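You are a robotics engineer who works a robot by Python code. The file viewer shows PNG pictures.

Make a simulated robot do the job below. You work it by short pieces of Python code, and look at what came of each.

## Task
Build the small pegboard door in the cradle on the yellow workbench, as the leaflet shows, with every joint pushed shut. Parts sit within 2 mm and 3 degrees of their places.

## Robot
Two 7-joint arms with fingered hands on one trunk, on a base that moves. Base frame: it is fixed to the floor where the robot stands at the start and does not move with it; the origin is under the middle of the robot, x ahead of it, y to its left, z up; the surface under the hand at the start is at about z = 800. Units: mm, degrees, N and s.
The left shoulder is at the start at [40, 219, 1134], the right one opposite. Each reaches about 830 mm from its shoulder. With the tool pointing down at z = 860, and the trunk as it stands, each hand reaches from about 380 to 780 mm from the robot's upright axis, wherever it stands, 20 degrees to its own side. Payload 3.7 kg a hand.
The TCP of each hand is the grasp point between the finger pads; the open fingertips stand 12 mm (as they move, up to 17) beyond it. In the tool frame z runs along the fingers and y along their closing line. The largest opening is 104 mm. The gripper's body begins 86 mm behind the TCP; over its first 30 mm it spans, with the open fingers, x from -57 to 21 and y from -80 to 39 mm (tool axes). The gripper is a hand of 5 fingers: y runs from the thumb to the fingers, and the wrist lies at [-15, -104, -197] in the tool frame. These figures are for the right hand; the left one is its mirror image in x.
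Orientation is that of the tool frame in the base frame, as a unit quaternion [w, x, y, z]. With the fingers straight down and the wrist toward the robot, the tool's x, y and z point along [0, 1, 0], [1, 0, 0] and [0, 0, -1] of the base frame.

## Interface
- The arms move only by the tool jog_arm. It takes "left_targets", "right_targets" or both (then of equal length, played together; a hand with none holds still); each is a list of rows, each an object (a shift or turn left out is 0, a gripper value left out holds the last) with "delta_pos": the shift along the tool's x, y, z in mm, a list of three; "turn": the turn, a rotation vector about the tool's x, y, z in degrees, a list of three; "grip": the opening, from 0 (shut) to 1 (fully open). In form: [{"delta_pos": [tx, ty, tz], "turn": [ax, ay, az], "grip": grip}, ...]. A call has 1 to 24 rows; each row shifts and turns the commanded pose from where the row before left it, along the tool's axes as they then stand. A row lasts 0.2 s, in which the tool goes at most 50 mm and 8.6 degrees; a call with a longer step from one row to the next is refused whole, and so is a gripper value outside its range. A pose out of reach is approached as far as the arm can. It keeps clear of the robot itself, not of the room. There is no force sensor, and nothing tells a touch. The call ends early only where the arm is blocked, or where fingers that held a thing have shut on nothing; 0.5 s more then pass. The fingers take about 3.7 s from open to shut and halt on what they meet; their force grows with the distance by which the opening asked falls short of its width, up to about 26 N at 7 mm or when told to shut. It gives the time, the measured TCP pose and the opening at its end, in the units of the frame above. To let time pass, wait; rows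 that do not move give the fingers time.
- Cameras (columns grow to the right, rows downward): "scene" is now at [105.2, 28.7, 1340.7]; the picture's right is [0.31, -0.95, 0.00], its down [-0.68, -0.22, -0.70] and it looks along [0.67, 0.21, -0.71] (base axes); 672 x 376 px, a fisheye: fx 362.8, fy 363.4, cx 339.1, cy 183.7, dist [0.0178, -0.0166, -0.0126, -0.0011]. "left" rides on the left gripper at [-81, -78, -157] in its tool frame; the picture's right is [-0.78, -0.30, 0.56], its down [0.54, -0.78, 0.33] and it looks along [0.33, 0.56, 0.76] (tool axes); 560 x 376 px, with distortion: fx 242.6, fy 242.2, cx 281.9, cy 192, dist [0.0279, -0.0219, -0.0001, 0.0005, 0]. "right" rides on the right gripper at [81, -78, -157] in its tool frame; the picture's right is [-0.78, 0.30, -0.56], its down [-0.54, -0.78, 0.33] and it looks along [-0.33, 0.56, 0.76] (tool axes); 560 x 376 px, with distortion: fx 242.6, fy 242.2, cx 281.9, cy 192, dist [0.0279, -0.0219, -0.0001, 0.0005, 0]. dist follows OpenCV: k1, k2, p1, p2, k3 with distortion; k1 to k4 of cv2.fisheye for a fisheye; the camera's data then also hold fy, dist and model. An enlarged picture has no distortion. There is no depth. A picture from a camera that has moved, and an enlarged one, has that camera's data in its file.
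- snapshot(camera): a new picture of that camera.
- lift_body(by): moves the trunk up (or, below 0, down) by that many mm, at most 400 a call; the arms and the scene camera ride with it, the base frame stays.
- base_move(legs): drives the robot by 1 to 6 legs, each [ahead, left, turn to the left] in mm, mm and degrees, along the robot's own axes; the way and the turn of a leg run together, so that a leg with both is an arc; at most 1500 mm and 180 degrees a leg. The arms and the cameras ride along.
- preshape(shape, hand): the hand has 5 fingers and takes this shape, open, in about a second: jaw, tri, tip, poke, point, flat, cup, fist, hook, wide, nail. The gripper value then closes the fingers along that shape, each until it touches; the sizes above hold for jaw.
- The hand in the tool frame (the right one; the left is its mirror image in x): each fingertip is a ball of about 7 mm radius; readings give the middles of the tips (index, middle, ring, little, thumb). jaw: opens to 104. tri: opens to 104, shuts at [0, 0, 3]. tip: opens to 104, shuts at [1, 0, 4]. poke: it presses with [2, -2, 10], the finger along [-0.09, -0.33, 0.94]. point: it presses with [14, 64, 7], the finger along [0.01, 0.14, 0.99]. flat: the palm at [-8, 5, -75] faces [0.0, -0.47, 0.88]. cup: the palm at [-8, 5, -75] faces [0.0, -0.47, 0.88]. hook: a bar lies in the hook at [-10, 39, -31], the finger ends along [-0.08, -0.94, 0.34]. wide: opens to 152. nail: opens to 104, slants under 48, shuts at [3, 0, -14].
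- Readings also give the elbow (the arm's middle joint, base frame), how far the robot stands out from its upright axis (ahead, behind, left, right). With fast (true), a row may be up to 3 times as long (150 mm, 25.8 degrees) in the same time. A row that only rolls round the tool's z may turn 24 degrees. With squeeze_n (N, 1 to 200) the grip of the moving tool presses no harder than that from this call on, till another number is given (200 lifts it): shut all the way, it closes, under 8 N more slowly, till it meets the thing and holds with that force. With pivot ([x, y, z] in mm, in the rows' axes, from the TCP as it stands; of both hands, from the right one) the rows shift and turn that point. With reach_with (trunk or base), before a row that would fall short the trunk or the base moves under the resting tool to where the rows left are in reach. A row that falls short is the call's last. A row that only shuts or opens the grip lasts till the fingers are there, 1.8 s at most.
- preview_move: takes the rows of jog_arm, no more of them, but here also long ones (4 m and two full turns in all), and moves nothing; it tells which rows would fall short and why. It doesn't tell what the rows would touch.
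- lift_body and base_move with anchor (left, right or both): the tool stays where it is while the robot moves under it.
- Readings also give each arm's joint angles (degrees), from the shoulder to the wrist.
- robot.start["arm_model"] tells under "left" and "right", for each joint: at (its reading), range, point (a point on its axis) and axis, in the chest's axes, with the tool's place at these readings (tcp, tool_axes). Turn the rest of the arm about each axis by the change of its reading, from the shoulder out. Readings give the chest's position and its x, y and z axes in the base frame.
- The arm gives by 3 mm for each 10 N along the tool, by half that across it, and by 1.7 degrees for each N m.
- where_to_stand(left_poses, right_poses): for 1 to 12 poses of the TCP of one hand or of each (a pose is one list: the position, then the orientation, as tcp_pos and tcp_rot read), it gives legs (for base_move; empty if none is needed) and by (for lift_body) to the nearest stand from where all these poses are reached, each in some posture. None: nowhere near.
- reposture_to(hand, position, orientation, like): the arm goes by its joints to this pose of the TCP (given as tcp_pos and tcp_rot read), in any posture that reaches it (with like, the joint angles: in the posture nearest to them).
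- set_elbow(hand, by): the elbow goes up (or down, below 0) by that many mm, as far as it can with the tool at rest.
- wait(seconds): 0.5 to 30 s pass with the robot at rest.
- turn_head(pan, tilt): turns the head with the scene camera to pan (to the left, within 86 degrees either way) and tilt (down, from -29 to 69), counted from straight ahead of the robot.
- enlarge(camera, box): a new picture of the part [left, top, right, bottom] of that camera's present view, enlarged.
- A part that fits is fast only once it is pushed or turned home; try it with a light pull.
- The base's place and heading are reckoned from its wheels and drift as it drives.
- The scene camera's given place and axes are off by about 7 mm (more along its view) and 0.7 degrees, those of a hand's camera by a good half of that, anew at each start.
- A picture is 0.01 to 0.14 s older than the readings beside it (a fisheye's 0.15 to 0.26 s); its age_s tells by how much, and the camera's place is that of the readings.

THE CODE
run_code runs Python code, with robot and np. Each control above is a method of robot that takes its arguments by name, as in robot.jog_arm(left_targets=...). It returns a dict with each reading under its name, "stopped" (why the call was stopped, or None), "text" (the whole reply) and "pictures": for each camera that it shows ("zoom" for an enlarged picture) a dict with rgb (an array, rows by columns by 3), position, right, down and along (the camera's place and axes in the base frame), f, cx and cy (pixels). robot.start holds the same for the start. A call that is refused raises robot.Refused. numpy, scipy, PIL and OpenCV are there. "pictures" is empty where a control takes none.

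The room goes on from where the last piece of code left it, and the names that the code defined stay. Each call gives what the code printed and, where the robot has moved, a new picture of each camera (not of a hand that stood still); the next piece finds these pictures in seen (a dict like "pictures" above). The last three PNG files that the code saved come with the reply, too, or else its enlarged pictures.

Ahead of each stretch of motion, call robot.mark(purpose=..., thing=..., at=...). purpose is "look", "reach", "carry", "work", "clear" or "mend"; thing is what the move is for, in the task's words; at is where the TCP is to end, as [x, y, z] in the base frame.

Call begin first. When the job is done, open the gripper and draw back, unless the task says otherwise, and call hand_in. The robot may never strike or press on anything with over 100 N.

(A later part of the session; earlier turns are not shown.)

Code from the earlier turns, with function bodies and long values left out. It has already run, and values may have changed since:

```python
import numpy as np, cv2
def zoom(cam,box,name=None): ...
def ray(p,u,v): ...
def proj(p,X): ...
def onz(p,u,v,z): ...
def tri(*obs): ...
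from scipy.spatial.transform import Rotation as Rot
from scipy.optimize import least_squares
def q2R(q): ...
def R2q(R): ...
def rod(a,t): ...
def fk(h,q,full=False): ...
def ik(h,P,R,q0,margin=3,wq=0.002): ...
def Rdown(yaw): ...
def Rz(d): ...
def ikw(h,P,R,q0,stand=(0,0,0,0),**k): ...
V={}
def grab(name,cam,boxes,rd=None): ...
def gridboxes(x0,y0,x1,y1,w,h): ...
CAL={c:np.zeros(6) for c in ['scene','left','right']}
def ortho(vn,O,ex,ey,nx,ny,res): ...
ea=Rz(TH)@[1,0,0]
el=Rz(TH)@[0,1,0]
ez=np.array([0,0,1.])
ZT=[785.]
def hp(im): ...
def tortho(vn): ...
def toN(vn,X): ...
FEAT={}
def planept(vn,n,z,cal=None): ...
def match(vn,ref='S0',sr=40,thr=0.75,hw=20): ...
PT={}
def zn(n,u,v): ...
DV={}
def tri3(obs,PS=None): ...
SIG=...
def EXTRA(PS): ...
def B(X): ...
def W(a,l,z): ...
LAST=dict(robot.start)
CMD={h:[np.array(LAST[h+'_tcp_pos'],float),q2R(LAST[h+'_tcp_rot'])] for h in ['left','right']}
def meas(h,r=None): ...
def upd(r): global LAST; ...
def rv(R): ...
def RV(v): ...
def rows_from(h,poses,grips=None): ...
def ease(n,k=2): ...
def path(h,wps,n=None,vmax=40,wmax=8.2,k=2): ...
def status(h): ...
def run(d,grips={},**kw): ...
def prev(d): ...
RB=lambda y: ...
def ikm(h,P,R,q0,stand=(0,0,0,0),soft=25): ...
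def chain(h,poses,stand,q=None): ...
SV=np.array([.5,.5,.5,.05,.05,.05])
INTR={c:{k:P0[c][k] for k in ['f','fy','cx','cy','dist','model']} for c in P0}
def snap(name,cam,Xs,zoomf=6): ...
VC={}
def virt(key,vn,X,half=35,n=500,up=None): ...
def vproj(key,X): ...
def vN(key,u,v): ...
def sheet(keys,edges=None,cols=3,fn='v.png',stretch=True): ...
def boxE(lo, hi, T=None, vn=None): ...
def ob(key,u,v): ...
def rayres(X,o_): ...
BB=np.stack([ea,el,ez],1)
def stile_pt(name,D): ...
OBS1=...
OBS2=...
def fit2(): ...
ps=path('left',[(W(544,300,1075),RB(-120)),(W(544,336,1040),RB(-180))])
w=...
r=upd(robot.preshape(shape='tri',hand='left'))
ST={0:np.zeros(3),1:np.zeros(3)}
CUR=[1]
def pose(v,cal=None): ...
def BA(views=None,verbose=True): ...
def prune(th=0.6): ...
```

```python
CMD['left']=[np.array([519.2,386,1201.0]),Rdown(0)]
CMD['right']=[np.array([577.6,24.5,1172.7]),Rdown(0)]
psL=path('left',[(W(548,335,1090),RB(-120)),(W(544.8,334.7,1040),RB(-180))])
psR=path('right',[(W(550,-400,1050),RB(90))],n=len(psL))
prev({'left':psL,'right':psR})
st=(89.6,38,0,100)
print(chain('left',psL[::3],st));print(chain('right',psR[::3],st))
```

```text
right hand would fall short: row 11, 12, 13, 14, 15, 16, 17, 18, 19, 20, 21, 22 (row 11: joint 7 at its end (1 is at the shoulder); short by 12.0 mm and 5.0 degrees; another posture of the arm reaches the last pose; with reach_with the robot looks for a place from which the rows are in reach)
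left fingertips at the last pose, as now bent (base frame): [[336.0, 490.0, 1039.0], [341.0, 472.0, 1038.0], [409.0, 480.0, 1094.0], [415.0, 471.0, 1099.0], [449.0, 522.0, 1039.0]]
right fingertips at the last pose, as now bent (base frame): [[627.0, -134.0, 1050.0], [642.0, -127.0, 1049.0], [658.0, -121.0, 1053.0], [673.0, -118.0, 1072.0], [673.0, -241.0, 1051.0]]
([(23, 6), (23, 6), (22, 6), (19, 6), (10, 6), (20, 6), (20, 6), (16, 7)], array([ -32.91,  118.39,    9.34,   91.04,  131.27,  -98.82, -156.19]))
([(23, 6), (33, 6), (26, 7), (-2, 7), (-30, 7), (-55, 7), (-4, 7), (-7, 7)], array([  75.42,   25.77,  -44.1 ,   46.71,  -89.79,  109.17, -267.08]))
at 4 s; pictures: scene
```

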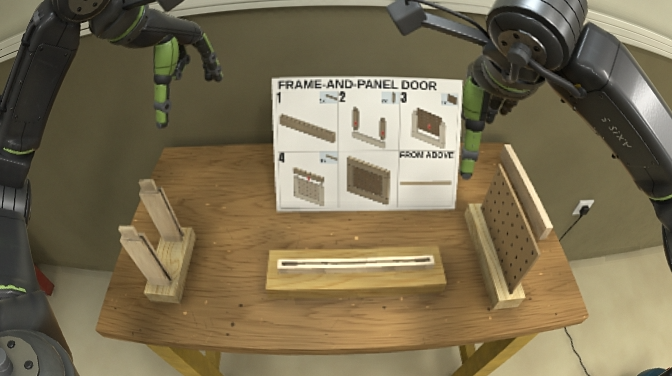

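```python
grab('R2','right',gridboxes(0,120,340,360,150,100),dict(LAST))
match('R2',sr=8);prune();BA()
virt('a','S2',W(600,-345,900),150,750);virt('b','R1',W(600,-345,900),150,750)
virt('c','S2',W(790,-490,830),170,750);virt('d','R1',W(790,-490,830),170,750)
sheet('abcd',cols=2)
```

```text
R2 43 matches; median shift [-0.87  0.18] mad [0.17 0.2 ]
plane med 0.051 n>0.6 0 1600 pts rms 0.129 ZT 803.78 +- 2.77 ST {0: array([0.77, 0.08, 0.  ]), 1: array([0., 0., 0.])}
scene [-3.56 -7.42  7.35  0.51  0.02 -0.57] +- [1.77 1.64 2.35 0.04 0.12 0.12]
left [ 1.24 -2.95  1.24  0.22 -0.    0.14] +- [1.63 1.6  2.18 0.1  0.07 0.13]
right [-2.17  3.17 -3.81  0.38  0.18 -0.13] +- [1.64 1.61 2.15 0.1  0.07 0.13]
at 4 s; pictures: v.png
```

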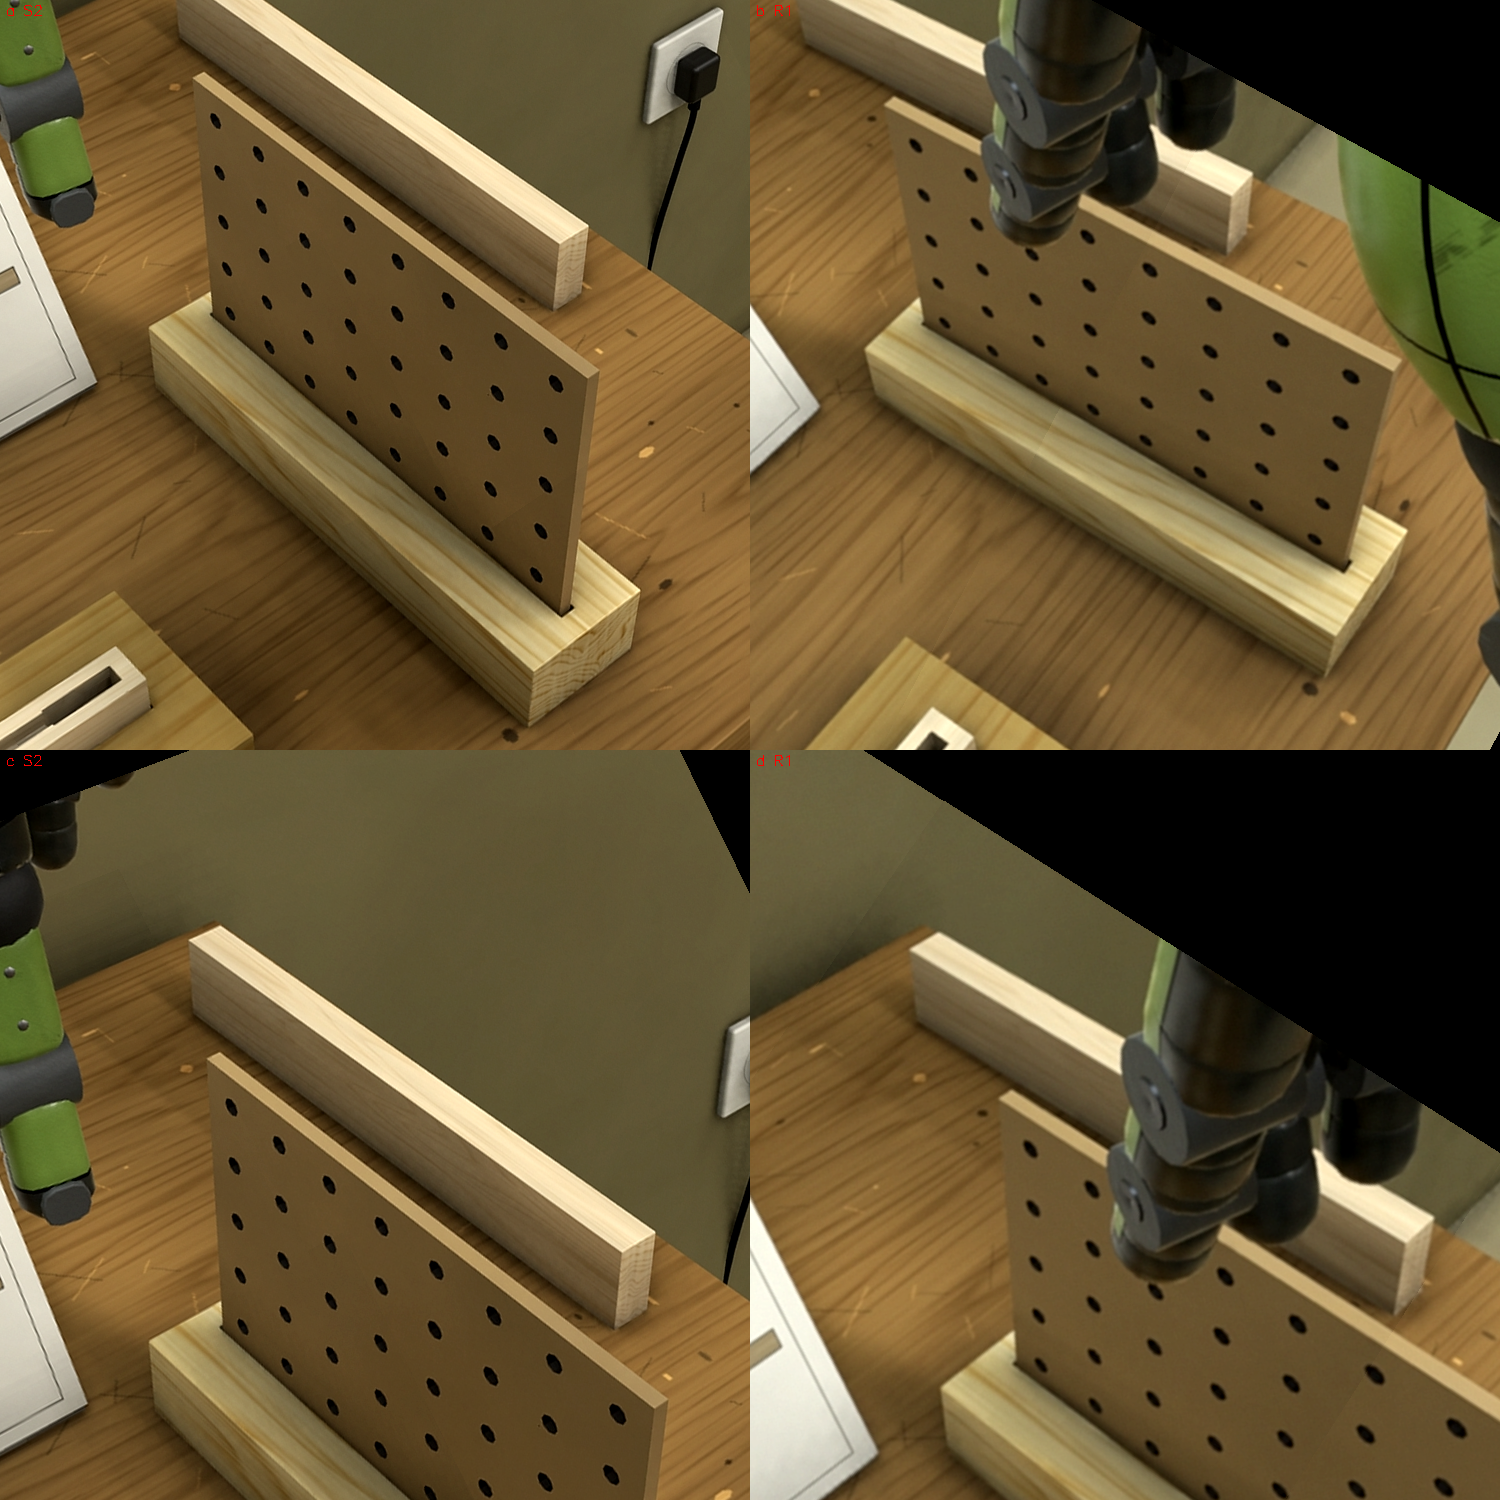

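```python
new={'p_tfl':[ob('a',193,78),ob('b',884,103)],'p_tfr':[ob('a',205,71.5),ob('b',895,95)],'p_tnl':[ob('a',585,380),ob('b',1393,371)],'p_tnr':[ob('a',599,371),ob('b',1401,360)],
'p_slot_nl':[ob('a',562,617),ob('b',1345,572)],'p_slot_nr':[ob('a',574,608),ob('b',1352,562)],'p_slot_fl':[ob('a',210,317),ob('b',920,324)],
'tr_tfl':[ob('c',189,940),ob('d',909,949)],'tr_tfr':[ob('c',220,925),ob('d',939,932)],'tr_tnl':[ob('c',622,1253),ob('d',1406,1241)],'tr_tnr':[ob('c',655,1232),ob('d',1433,1217)],'tr_bnl':[ob('c',617,1329),ob('d',1397,1316)],'tr_bfl':[ob('c',192,1008),ob('d',916,1022)]}
for k,v in new.items():
    X,e=tri3(dict(v));print(k,B(X),np.linalg.norm(e,axis=1))
CAMR=np.array([81,-78,-158.]);CRR=RV([-38.7,38.5,143.6])
def rcam(P,R): 
    Rc=R@CRR;return dict(INTR['right'],position=P+R@CAMR,right=Rc[:,0],down=Rc[:,1],along=Rc[:,2])
mR=W(577,-181,865);mL=W(578,73,865)
q0=np.array(LAST['right_joint angles'])
for yaw in (-20,0,20):
  for roll in (15,30,45):
    R=RV(ea*roll)@RB(yaw);cam=W(520,-450,1170);P=cam-R@CAMR
    ps=path('right',[(P,R)])
    c,q=chain('right',ps[::3]+ps[-1:],st,q0)
    print(yaw,roll,B(P),proj(rcam(P,R),[mR,mL,mR+[0,0,160]]).round().tolist(),c[-1],q.round())
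```

```text
p_tfl [ 720.58 -352.84  974.99] [0.27 0.27]
p_tfr [ 718.55 -357.49  976.92] [0.12 0.12]
p_tnl [ 494.71 -348.04  978.3 ] [0.36 0.36]
p_tnr [ 495.12 -355.15  977.02] [0.06 0.06]
p_slot_nl [ 493.51 -349.46  842.84] [0.21 0.21]
p_slot_nr [ 493.52 -355.81  842.58] [0.22 0.22]
p_slot_fl [ 725.6  -354.24  834.32] [0.27 0.27]
tr_tfl [ 947.74 -502.34  844.22] [0.09 0.09]
tr_tfr [ 939.04 -515.42  851.91] [0.07 0.07]
tr_tnl [ 645.53 -501.37  846.1 ] [0.44 0.44]
tr_tnr [ 645.19 -520.11  846.73] [0.1 0.1]
tr_bnl [ 642.63 -499.14  805.38] [0.23 0.23]
tr_bfl [ 926.17 -485.79  820.71] [1.42 1.42]
-20 15 [ 565.59 -508.4   990.78] [[-86.0, 219.0], [7208.0, 321.0], [6453.0, 909.0]] (15, 7) [  85.   52.  -90.   71.  -90.   51. -157.]
-20 30 [ 565.59 -460.02  981.77] [[36.0, 244.0], [-84.0, 226.0], [-88.0, 187.0]] (13, 7) [  66.   49.  -63.   70.  -90.   60. -159.]
-20 45 [ 565.59 -410.96  985.59] [[137.0, 255.0], [2.0, 257.0], [0.0, 221.0]] (15, 7) [  54.   43.  -41.   70.  -90.   68. -157.]
0 15 [ 598.   -487.35  996.42] [[-31.0, 173.0], [191.0, 170.0], [82.0, 123.0]] (-17, 7) [  71.   43.  -61.   58.  -90.   61. -189.]
0 30 [ 598.   -441.15  992.67] [[69.0, 228.0], [-69.0, 171.0], [-52.0, 134.0]] (-16, 7) [  61.   38.  -43.   57.  -90.   68. -188.]
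0 45 [ 598.   -395.55 1001.  ] [[149.0, 265.0], [37.0, 230.0], [49.0, 199.0]] (-12, 7) [  54.   32.  -28.   57.  -90.   74. -184.]
20 15 [ 621.   -456.86 1004.59] [[42.0, 151.0], [-53.0, 40.0], [-23.0, 13.0]] (-44, 7) [  70.   32.  -47.   44.  -90.   72. -216.]
20 30 [ 621.   -413.81 1008.45] [[102.0, 221.0], [9.0, 139.0], [38.0, 115.0]] (-41, 7) [  64.   27.  -32.   42.  -90.   77. -213.]
20 45 [ 621.   -373.23 1023.32] [[156.0, 278.0], [75.0, 215.0], [97.0, 191.0]] (-37, 7) [  59.   22.  -18.   42.  -90.   82. -209.]
at 4 s; pictures: none, as the robot has not moved
```

```python
R=RV(ea*45)@RB(-17);P=W(500,-440,1235)-R@CAMR
psR=path('right',[(P,R)],n=len(psL))
print(B(P),proj(rcam(P,R),[mR,mL,mR+[0,0,160],mL+[0,0,160]]).round().tolist())
r=prev({'left':psL,'right':psR})
if 'every row is in reach' in r['text']:
    robot.mark(purpose='reach',thing='near stile',at=[float(x) for x in psL[-1][0]])
    n=len(psL)
    r=run({'left':psL,'right':psR},{'left':list(np.linspace(1,0.5,n+1)[1:])})
    print(r['left_fingertips'])
```

```text
[ 550.91 -399.18 1052.38] [[176.0, 252.0], [55.0, 249.0], [92.0, 220.0], [-53.0, 220.0]]
every row is in reach
left fingertips at the last pose, as now bent (base frame): [[336.0, 490.0, 1039.0], [341.0, 472.0, 1038.0], [409.0, 480.0, 1094.0], [415.0, 471.0, 1099.0], [449.0, 522.0, 1039.0]]
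right fingertips at the last pose, as now bent (base frame): [[708.0, -171.0, 1044.0], [708.0, -183.0, 1032.0], [709.0, -198.0, 1023.0], [711.0, -222.0, 1027.0], [595.0, -192.0, 1065.0]]
left t 10.4 bench [ 541.6   334.63 1041.8 ] meas-cmd [-3.2  -0.07  1.8 ] rot [-0.17  0.44 -0.05] gap 51.5 q [120.9, 77.1, -126.1, 90.6, 117.1, -115.5, -145.2] chest [87.4, 35.8, 1233.1]
right t 10.4 bench [ 548.53 -398.91 1053.5 ] meas-cmd [-2.38  0.26  1.12] rot [-0.01  0.2  -0.45] gap 103.5 q [61.0, 49.6, -47.1, 78.4, -83.7, 68.3, -151.5] chest [87.4, 35.8, 1233.1]
[[-9.0, 33.2, 5.0], [8.8, 33.1, 3.8], [25.4, -7.6, -55.0], [37.6, -8.3, -60.7], [-0.3, -34.5, 3.6]]
at 10 s; pictures: scene, right, left
```

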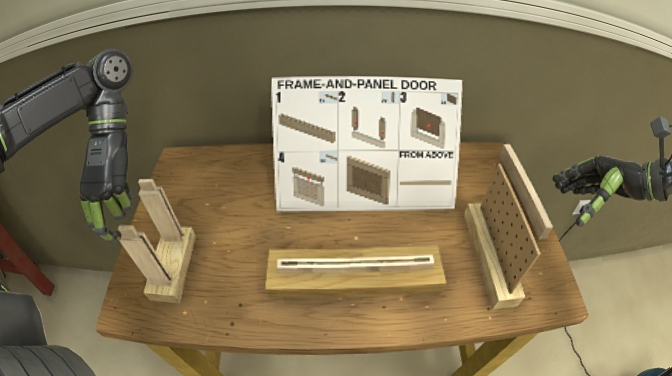

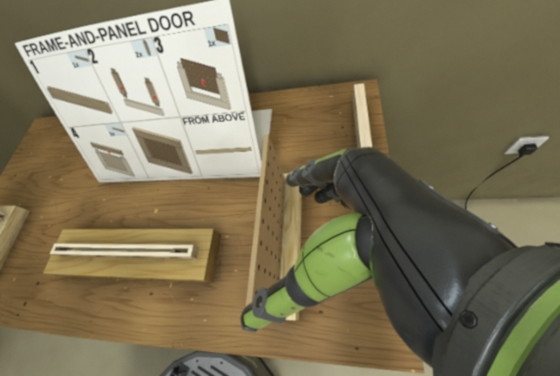

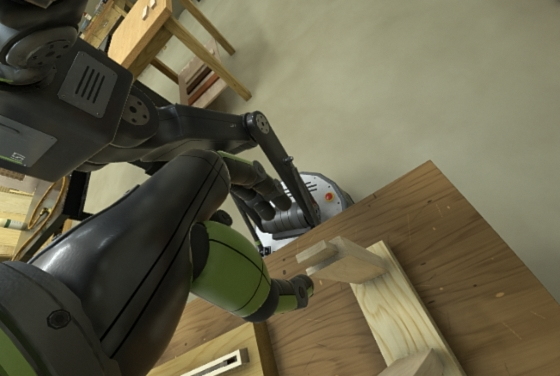

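```python
grab('S3','scene',gridboxes(95,150,590,330,135,135),dict(LAST))
grab('L3','left',gridboxes(170,160,560,376,160,108),dict(LAST))
grab('R3','right',gridboxes(0,110,420,370,160,108),dict(LAST))
snap('L3','left',[W(545,335,1000),W(545,335,840)],4)
snap('R3','right',[mR,mL]);snap('S3','scene',[mR,mL,W(545,335,1030)])
for k in ['S3','L3','R3']: match(k,sr=24)
BA()
for k in ['S3','L3','R3']: match(k,sr=4,thr=.7)
prune();BA()
for k in V: print(k,DV[k])
for k in ['L3','R2','R3']:
    P,R=meas(V[k]['cam'],V[k]['rd']);print(k,R.T@(V[k]['o']-P),rv(R.T@V[k]['R']))
xs=fit2()
def stileE(T,D=None,vn=None):
    Th,Wd,t,w,ht,H=xs[:6] if D is None else D
    return boxE([-Th/2,-Wd/2,-H],[Th/2,Wd/2,0],T,vn)+boxE([-t/2,-w/2,0],[t/2,w/2,ht],T,vn)+boxE([-t/2,-w/2,-H-ht],[t/2,w/2,-H],T,vn)
T1=(W(xs[6],xs[7],xs[12]),Rz(xs[8])@BB)
virt('a','L3',W(545,335,990),60,750);virt('b','S3',W(545,335,1020),70,750)
sheet('ab',[(lambda vn:stileE(T1,vn=vn),(0,0,255))])
```

```text
S3 164 matches; median shift [-0.19 -0.57] mad [0.2  0.08]
L3 32 matches; median shift [-6.21 -4.52] mad [0.73 0.3 ]
R3 114 matches; median shift [1.87 1.38] mad [0.4  0.43]
plane med 0.065 n>0.6 58 2224 pts rms 0.128 ZT 801.96 +- 0.85 ST {0: array([0.39, 0.15, 0.02]), 1: array([0., 0., 0.])}
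scene [-6.52 -8.28  8.    0.47  0.12 -0.49] +- [0.67 0.74 1.18 0.03 0.06 0.05]
left [-1.99 -2.48  3.06  0.27  0.12  0.24] +- [0.65 0.54 0.88 0.05 0.04 0.06]
right [-3.8   0.9  -3.83  0.28  0.23 -0.05] +- [0.82 0.74 0.92 0.03 0.04 0.06]
S3 164 matches; median shift [ 0.01 -0.02] mad [0.1  0.06]
L3 30 matches; median shift [0.11 0.07] mad [0.1  0.07]
R3 111 matches; median shift [ 0.01 -0.05] mad [0.13 0.09]
plane med 0.05 n>0.6 0 2172 pts rms 0.13 ZT 801.74 +- 0.85 ST {0: array([0.33, 0.13, 0.02]), 1: array([0., 0., 0.])}
scene [-6.07 -8.28  7.76  0.46  0.09 -0.51] +- [0.67 0.73 1.17 0.03 0.05 0.05]
left [-1.77 -2.6   3.    0.25  0.09  0.21] +- [0.64 0.54 0.88 0.05 0.04 0.06]
right [-3.33  0.72 -3.75  0.28  0.2  -0.09] +- [0.82 0.74 0.92 0.03 0.04 0.06]
S0 [ 0.01  0.11  0.37  0.02 -0.   -0.01]
L0 [-0.06  0.17 -0.47 -0.02  0.02 -0.02]
R0 [-0.25  0.21  0.27  0.03  0.01  0.05]
S1 [ 0.05 -0.76 -0.56 -0.    0.    0.01]
L1 [ 0.53 -0.01  1.05 -0.01 -0.01  0.03]
R1 [-0.13  0.22 -0.19 -0.05 -0.02 -0.06]
S2 [-0.02  0.    0.21 -0.02 -0.   -0.  ]
R2 [ 0.1   0.02 -0.26  0.02 -0.02 -0.03]
S3 [-0.13  0.52  0.02  0.01  0.01 -0.01]
L3 [-0.55 -0.29 -0.53  0.04 -0.   -0.01]
R3 [ 0.12 -0.41  0.1   0.02  0.04  0.04]
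L3 [ -81.33  -78.55 -156.25] [ -38.67  -38.27 -143.61]
R2 [  79.97  -78.03 -160.1 ] [-38.57  38.38 143.67]
R3 [  81.05  -77.65 -159.47] [-38.57  38.07 143.57]
[ 19.54  44.7    7.44  29.53  25.34 149.73 547.28 337.88  -0.19 657.86 337.53  -0.2  984.86] 0.168
at 10 s; pictures: v.png
```

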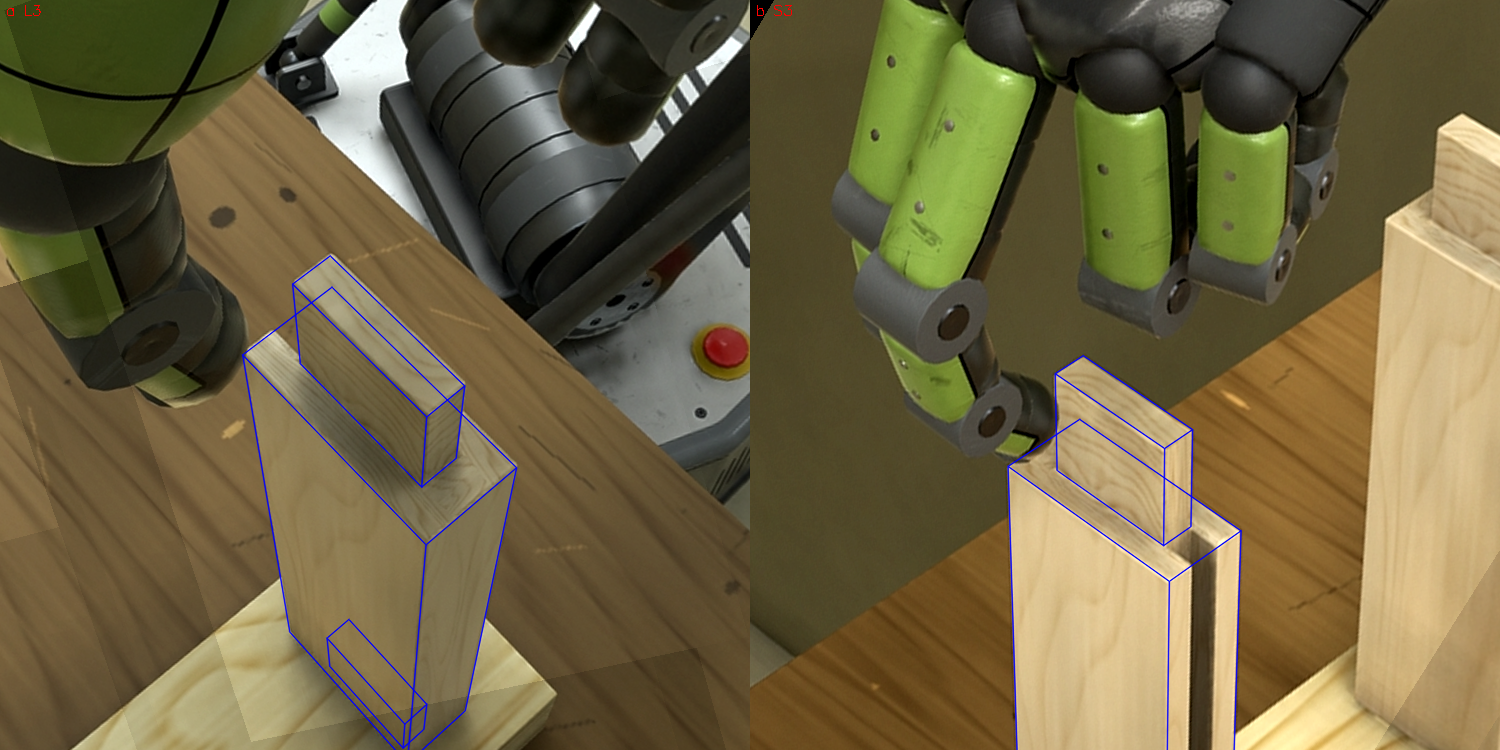

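```python
def circE(C,r,vn,n=20):
    o=pose(vn)[0];z=(C-o)/np.linalg.norm(C-o);x=np.cross(z,ez);x/=np.linalg.norm(x);y=np.cross(z,x)
    p=[C+r*(x*np.cos(t)+y*np.sin(t)) for t in np.linspace(0,2*np.pi,n+1)];return [np.array(p[i:i+2]) for i in range(n)]
def tipsE(h,vn,rd=None):
    rd=rd or LAST;P,R=meas(h,rd);return sum([circE(P+R@t,7,vn) for t in rd[h+'_fingertips']],[])
def onplane(o_,nrm,val):
    vn,n=o_;o,R=pose(vn);d=R@[n[0],n[1],1];return o+d*(val-o@nrm)/(d@nrm)
P,R=meas('left')
for u,v,l in [(1178,296,335-33),(1160,338,335-33),(1283,266,335-50),(952,321,335-17),(991,421,335-17)]:
    print(R.T@(onplane(ob('b',u,v),el,l)-P))
snap('L3','left',[P+R@[0,33,4],P+R@[0,-33,4]],3)
virt('a','L3',P,50,750);virt('b','S3',P,70,750)
sheet('ab',[(lambda vn:tipsE('left',vn),(255,0,0))])
```

```text
[ 32.73  16.95 -29.14]
[ 32.71  21.13 -22.33]
[ 49.76   9.88 -41.56]
[ 16.78  53.63 -35.75]
[16.69 45.65 -8.65]
at 10 s; pictures: v.png
```

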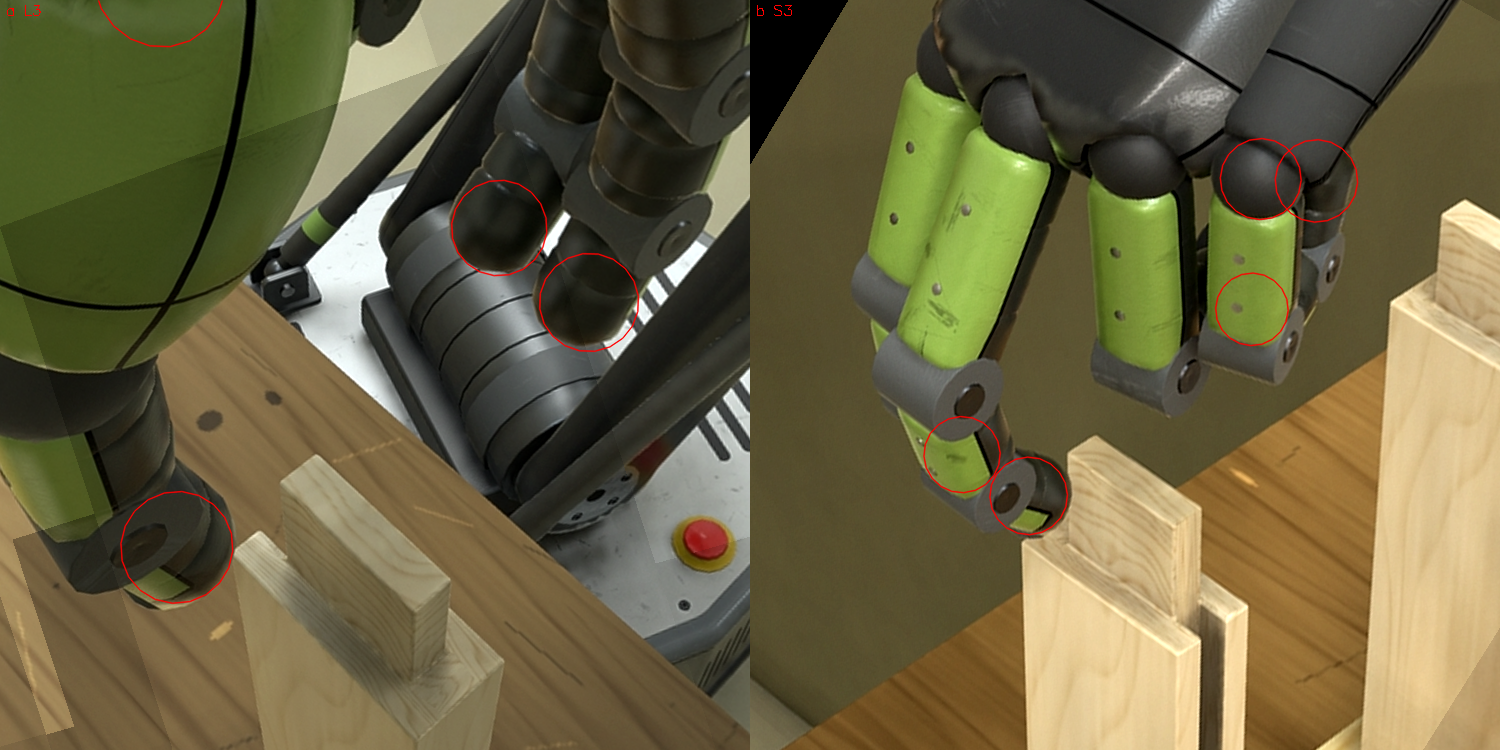

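```python
CMD['left']=[W(541.9,334.8,1041.2),meas('left')[1]]
RG=RB(-180.19)
tgt=W(546.9,336,969)
robot.mark(purpose='reach',thing='near stile',at=[float(x) for x in tgt])
ps=path('left',[(W(546.9,336,1015),RG),(tgt,RG)],vmax=18,k=1)
r=run({'left':ps},{'left':list(np.linspace(0.5,0.33,len(ps)+1)[1:])});print(r['left_fingertips'])
def campose(h,p):
    Rc=np.stack([p['right'],p['down'],p['along']],1);return np.array(p['position']),Rc
P,R=meas('left')
grab('L4','left',gridboxes(200,140,560,376,160,108),dict(LAST));snap('L4','left',[P],3);snap('S4','scene',[P,P-[0,0,130]])
match('L4',sr=8);prune();BA();print(DV['L4'],DV['S4'])
xs=fit2();T1=(W(xs[6],xs[7],xs[12]),Rz(xs[8])@BB)
virt('a','L4',P,50,750);virt('b','S4',P,60,750)
sheet('ab',[(lambda vn:tipsE('left',vn),(255,0,0)),(lambda vn:stileE(T1,vn=vn),(0,0,255))])
print(R.T@(V['L4']['o']-P),rv(R.T@V['L4']['R']))
```

```text
left t 12.1 bench [547.87 334.87 969.3 ] meas-cmd [ 0.97 -1.13  0.3 ] rot [ 0.32 -0.06  0.14] gap 33.3 q [110.2, 75.0, -127.5, 88.3, 114.2, -104.4, -149.6] chest [87.5, 35.8, 1233.1]
[[-8.3, 20.1, 2.1], [8.6, 22.6, 3.3], [25.0, -7.2, -57.0], [36.4, -8.1, -64.0], [-1.3, -18.4, 1.3]]
L4 16 matches; median shift [-0.44  0.41] mad [0.1  0.05]
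plane med 0.05 n>0.6 0 2182 pts rms 0.13 ZT 801.72 +- 0.85 ST {0: array([0.33, 0.09, 0.02]), 1: array([0., 0., 0.])}
scene [-6.09 -8.28  7.59  0.46  0.09 -0.52] +- [0.66 0.72 1.12 0.03 0.05 0.05]
left [-1.83 -2.54  2.88  0.25  0.09  0.2 ] +- [0.62 0.51 0.84 0.05 0.04 0.06]
right [-3.31  0.74 -3.85  0.28  0.2  -0.1 ] +- [0.8  0.72 0.9  0.03 0.04 0.06]
[-0.12  0.14 -0.06 -0.02 -0.01 -0.01] [ 0.  0. -0.  0.  0.  0.]
[ 19.55  44.71   7.44  29.54  25.35 149.76 547.23 337.99  -0.19 657.83 337.63  -0.2  984.88] 0.168
[ -82.22  -77.93 -157.37] [ -38.58  -38.58 -143.49]
at 12 s; pictures: scene, left, v.png
```

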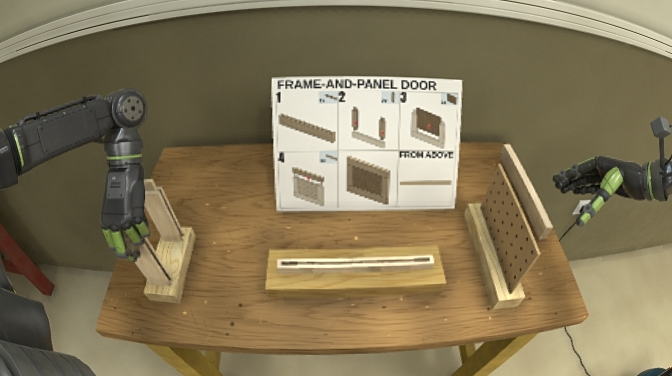

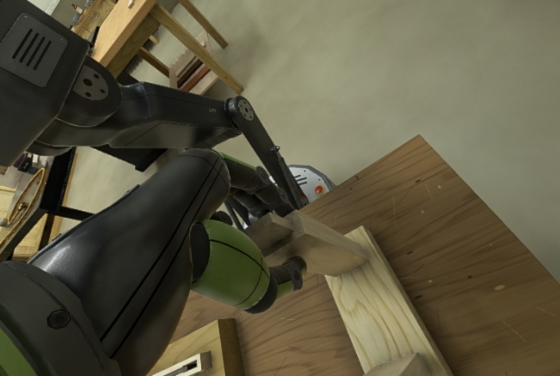

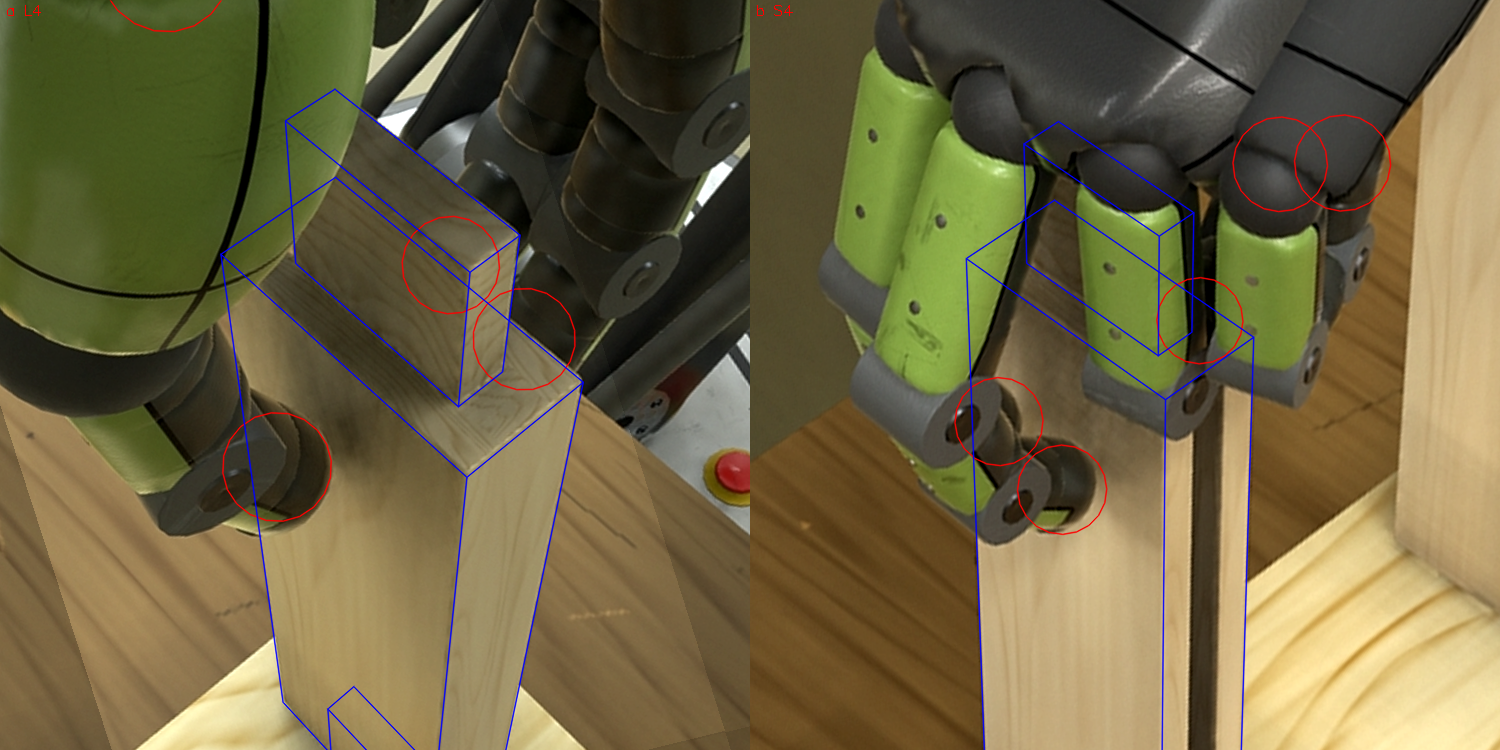

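```python
def hold(h,n=1): return [(CMD[h][0].copy(),CMD[h][1].copy()) for _ in range(n)]
r=run({'left':hold('left')},{'left':[0]});print(r['left_fingertips'])
P,R=meas('left')
snap('L5','left',[P,P-[0,0,130]],3);snap('S5','scene',[P,P-[0,0,130]])
virt('a','L5',P-[0,0,20],55,750);virt('b','S5',P-[0,0,50],85,750)
sheet('ab',[(lambda vn:tipsE('left',vn),(255,0,0)),(lambda vn:stileE(T1,vn=vn),(0,0,255))])
```

```text
left t 14.0 bench [547.54 334.57 969.4 ] meas-cmd [ 0.64 -1.43  0.4 ] rot [ 0.16 -0.03  0.05] gap 17.3 q [110.2, 75.0, -127.5, 88.3, 114.3, -104.4, -149.7] chest [87.3, 35.7, 1233.1]
[[-8.9, 12.7, 2.1], [6.6, 11.9, 4.3], [24.2, -6.5, -59.9], [36.1, -7.8, -65.9], [-1.8, -16.3, 2.5]]
at 14 s; pictures: scene, left, v.png
```

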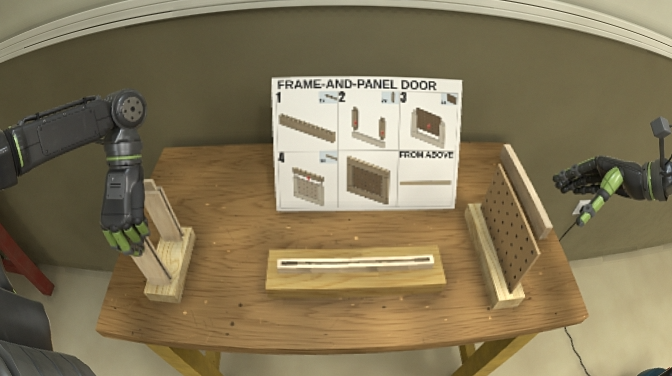

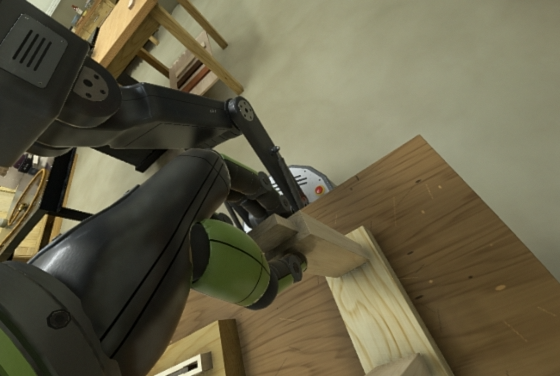

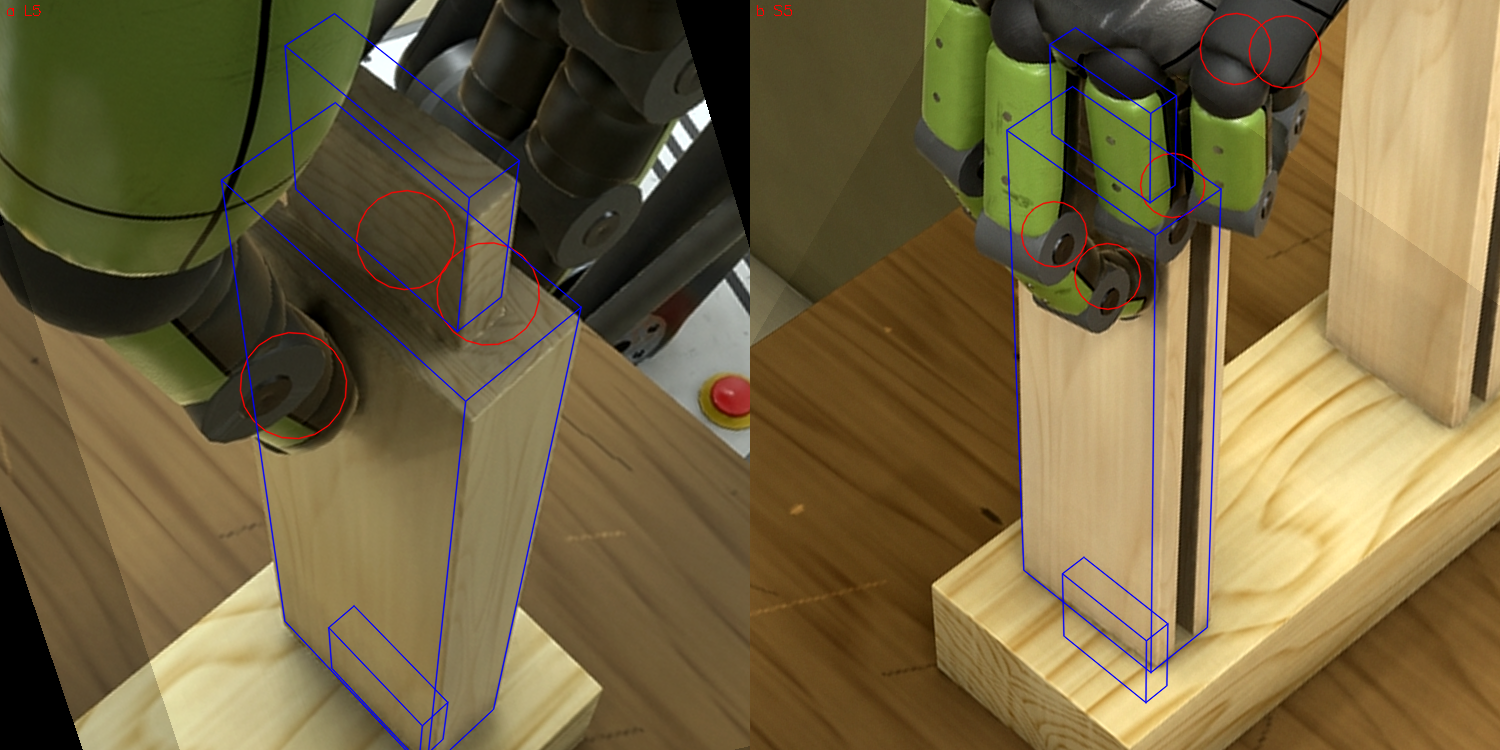

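```python
robot.mark(purpose='carry',thing='stile to the right mortise',at=[float(x) for x in W(579,-179,1030)])
ps=path('left',[(CMD['left'][0]+[0,0,52],CMD['left'][1])],vmax=12,k=1)
r=run({'left':ps});print(r['left_fingertips'])
P,R=meas('left')
snap('L6','left',[P,P-[0,0,130]],3);snap('S6','scene',[P,P-[0,0,130]])
T=(T1[0]+[0,0,52],T1[1])
virt('a','L6',P-[0,0,20],60,750);virt('b','S6',P-[0,0,70],95,750)
sheet('ab',[(lambda vn:stileE(T,vn=vn),(0,0,255))])
```

```text
left t 15.5 bench [ 548.45  335.3  1022.4 ] meas-cmd [ 1.55 -0.7   1.4 ] rot [ 0.22 -0.12  0.14] gap 14.8 q [115.3, 76.7, -123.2, 89.5, 115.1, -113.1, -146.5] chest [87.5, 35.9, 1233.1]
[[-8.7, 11.5, 1.8], [7.0, 11.0, 4.3], [25.1, -4.0, -66.0], [36.5, -5.6, -70.6], [-1.8, -16.3, 2.5]]
at 16 s; pictures: scene, left, v.png
```

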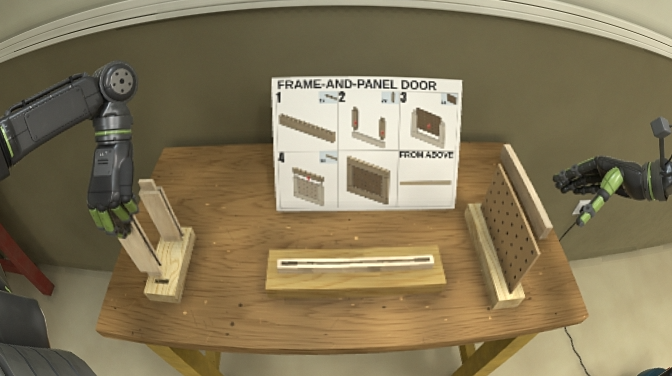

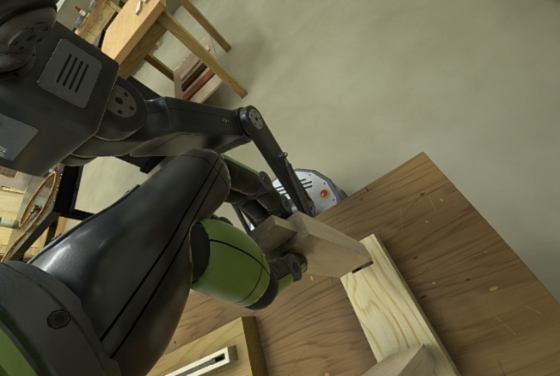

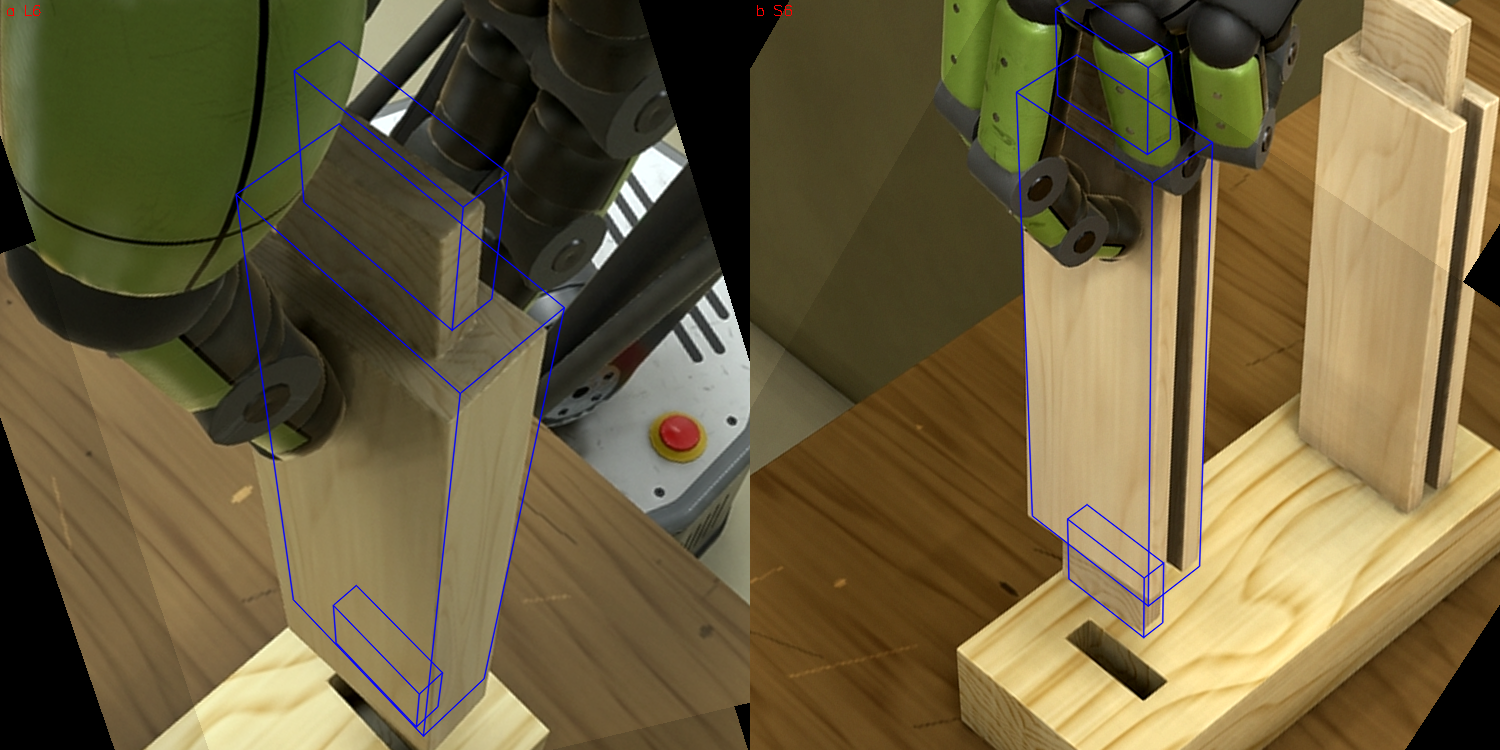

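```python
from scipy.ndimage import gaussian_filter1d
def sample(vn,X):
    o,R=pose(vn);c=(X-o)@R
    if (c[...,2]<=0).any(): return None,0
    xn=c[...,0]/c[...,2];yn=c[...,1]/c[...,2];best=None
    for t in V[vn]['tiles']:
        u=xn*t['f']+t['cx'];w=yn*t['f']+t['cy'];H,Wd=t['rgb'].shape[:2]
        if u.min()>1 and w.min()>1 and u.max()<Wd-2 and w.max()<H-2 and (best is None or t['f']>best[0]['f']): best=(t,u,w)
    if best is None: return None,0
    t,u,w=best
    return cv2.remap(t['rgb'],u.astype(np.float32),w.astype(np.float32),cv2.INTER_CUBIC).astype(float),t['f']/c[...,2].mean()
def hidden(o,X,boxes):
    d=o-X
    for lo,hi,(P,R) in boxes:
        x=R.T@(X-P);dd=R.T@d;dd=np.where(abs(dd)<1e-9,1e-9,dd)
        t0=(np.array(lo)+0.05-x)/dd;t1=(np.array(hi)-0.05-x)/dd
        if max(np.minimum(t0,t1).max(),0)<min(np.maximum(t0,t1).min(),1): return True
    return False
def findedge(vn,A,Bp,s,mincon=0.05):
    o=pose(vn)[0];M=(A+Bp)/2;n=np.cross(Bp-A,M-o)
    if np.linalg.norm(n)/np.linalg.norm(M-o)<1.5: return None
    n/=np.linalg.norm(n);offs=np.arange(-s-0.8,s+0.81,0.1)
    X=A+np.linspace(0,1,20)[:,None,None]*(Bp-A)+offs[None,:,None]*n
    im,sc=sample(vn,X)
    if im is None: return None
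    pr=np.log(im+25).mean(0);g=gaussian_filter1d(pr,max(2,7/sc),axis=0,order=1,mode='nearest')*10
    g=np.sqrt((g@[.3,.59,.11])**2+0.15*((g-g.mean(1,keepdims=True))**2).sum(1))
    gw=g*np.exp(-0.5*(offs/s)**2)*(abs(offs)<=s);pk=[i for i in range(1,len(g)-1) if g[i]>=g[i-1] and g[i]>g[i+1]]
    if not pk: return None
    i=max(pk,key=lambda i:gw[i])
    if gw[i]<=0 or g[i]<mincon: return None
    d=offs[i]+0.05*(g[i-1]-g[i+1])/(g[i-1]-2*g[i]+g[i+1])
    return M+n*d,g[i]
FOUND={}
def fitmodel(model,x0,views,prior=None,searches=(3,1.5,0.8),seg=14,occl=[],skip=None,verbose=True,mincon=0.05):
    # model(x)->(edges,boxes)
    x=np.array(x0,float);x00=x.copy()
    for s in searches:
        E,bx=model(x);obs=[]
        for vn in views:
            o=pose(vn)[0]
            for i,e in enumerate(E):
                L=np.linalg.norm(e[1]-e[0]);k=max(1,int(round(L/seg)));ts=np.linspace(1.0/L,1-1.0/L,k+1)
                for a,b in zip(ts[:-1],ts[1:]):
                    A=e[0]+a*(e[1]-e[0]);Bp=e[0]+b*(e[1]-e[0])
                    if hidden(o,A,bx+occl) or hidden(o,Bp,bx+occl) or (skip and skip(vn,(A+Bp)/2)): continue
                    f=findedge(vn,A,Bp,s,mincon)
                    if f: obs.append((i,o,(f[0]-o)/np.linalg.norm(f[0]-o),min(1,f[1]/0.2),vn,f[0]))
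        I=np.array([o[0] for o in obs]);Oo=np.array([o[1] for o in obs]);Dd=np.array([o[2] for o in obs]);Wt=np.array([o[3] for o in obs])
        def res(x,raw=False):
            E=np.array(model(x)[0])[I];n=np.cross(E[:,1]-E[:,0],Dd);n/=np.linalg.norm(n,axis=1)[:,None];r=((E[:,0]-Oo)*n).sum(1)
            if raw: return r
            c=max(0.25,s/4);r=np.sign(r)*c*np.sqrt(np.log1p((r/c)**2))/0.2*np.sqrt(Wt)
            return r if prior is None else np.r_[r,(x-x00)/np.array(prior)]
        so=least_squares(res,x);x=so.x
    r=res(x,True);sd=np.sqrt(np.diag(np.linalg.pinv(so.jac.T@so.jac)))
    for vn in views: FOUND[vn]=[(o[5],abs(rr)<0.4) for o,rr in zip(obs,r) if o[4]==vn]
    if verbose: print('fit',x,'\n  sd',sd,{vn:(len(FOUND[vn]),sum(f[1] for f in FOUND[vn])) for vn in views},'med',np.median(abs(r)).round(2))
    return x
def dots(good=True): return lambda vn:sum([circE(p,0.35,vn,6) for p,g in FOUND.get(vn,[]) if g==good],[])
SD=xs[:6].copy()
def stileT(x):  # x: lower tenon tip centre (bench), rotation vector (bench axes)
    R=BB@RV(x[3:6]);return (W(*x[:3])+R@[0,0,SD[5]+SD[4]],R)
def stileB(T):
    Th,Wd,t,w,ht,H=SD
    return [([-Th/2,-Wd/2,-H],[Th/2,Wd/2,0],T),([-t/2,-w/2,0],[t/2,w/2,ht],T),([-t/2,-w/2,-H-ht],[t/2,w/2,-H],T)]
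def stileM(x):
    T=stileT(x);bx=stileB(T);E=boxE(*bx[0])
    for b,zz in ((bx[1],0),(bx[2],-SD[5])):
        E+=[e for e in boxE(*b) if abs(((e-T[0])@T[1])[:,2]-zz).max()>1]
    return E,bx
def railM(x):  # a,l,z,roll(a),yaw, L,T,mortise outer, inner half distance, mortise width, groove width
    T=(W(*x[:3]),BB@RV([x[3],0,x[4]]));L,Th,mo,mi,mw,gw=x[5:11];E=[]
    def rect(a,l0,l1): return [[[-a,l0,0],[-a,l1,0]],[[a,l0,0],[a,l1,0]]]
    E+=rect(Th/2,-L/2,L/2)+rect(mw/2,mi,mo)+rect(mw/2,-mo,-mi)+rect(gw/2,-mi,mi)
    for s in (-1,1): E+=[[[-Th/2,s*L/2,0],[Th/2,s*L/2,0]],[[-mw/2,s*mo,0],[mw/2,s*mo,0]]]
    return [np.array(e)@T[1].T+T[0] for e in E],[([-Th/2,-L/2,-45],[Th/2,L/2,0],T)]
for k in ['railLfar','railRnear','mLin_far','mRin_far','mLin_near','mRin_near']: print(k,B(tri3(PT[k])[0]))
c=B((tri3(PT['railLfar'])[0]+tri3(PT['railRnear'])[0])/2)
xr=fitmodel(railM,[*c,0,-0.2,300,19.6,143,112.3,8.4,7],['S0','S1','S3','L0','L1','R0','R3'],prior=[5,5,5,.05,1,2,1,1,.1,1,1],searches=(1,0.6))
sk=lambda vn,X: vn[0]=='S' and X[2]>P[2]-25
x6=fitmodel(stileM,[547.2,339,862,0,1.3,-2],['S6','L6'],prior=[5,5,3,3,3,5],skip=sk,searches=(4,3,1.5,0.8))
virt('a','L6',P-[0,0,20],60,500);virt('b','S6',P-[0,0,90],75,500);virt('c','S3',mR,30);virt('d','R3',mR,30);virt('e','L0',mR,30);virt('f','L0',mL,30)
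sheet('abcdef',[(lambda vn:stileE(stileT(x6),vn=vn),(0,0,255)),(railM(xr)[0],(0,0,255)),(dots(),(0,255,0)),(dots(False),(255,0,0))])
```

```text
railLfar [590.15  97.32 858.83]
railRnear [ 569.19 -202.1   858.15]
mLin_far [584.33  59.72 858.65]
mRin_far [ 583.39 -164.73  857.92]
mLin_near [576.55  59.95 857.82]
mRin_near [ 574.68 -164.31  858.67]
fit [579.86 -52.22 858.38  -0.05  -0.33 299.88  20.04 142.67 112.3    8.25   6.55] 
  sd [0.02 0.05 0.04 0.02 0.01 0.13 0.03 0.06 0.1  0.07 0.03] {'S0': (86, np.int64(86)), 'S1': (86, np.int64(86)), 'S3': (86, np.int64(86)), 'L0': (86, np.int64(86)), 'L1': (86, np.int64(86)), 'R0': (75, np.int64(75)), 'R3': (86, np.int64(86))} med 0.07
fit [550.36 343.21 856.59   1.79  -0.14   1.89] 
  sd [0.13 0.16 0.27 0.09 0.08 0.15] {'S6': (34, np.int64(28)), 'L6': (40, np.int64(33))} med 0.2
at 16 s; pictures: v.png
```

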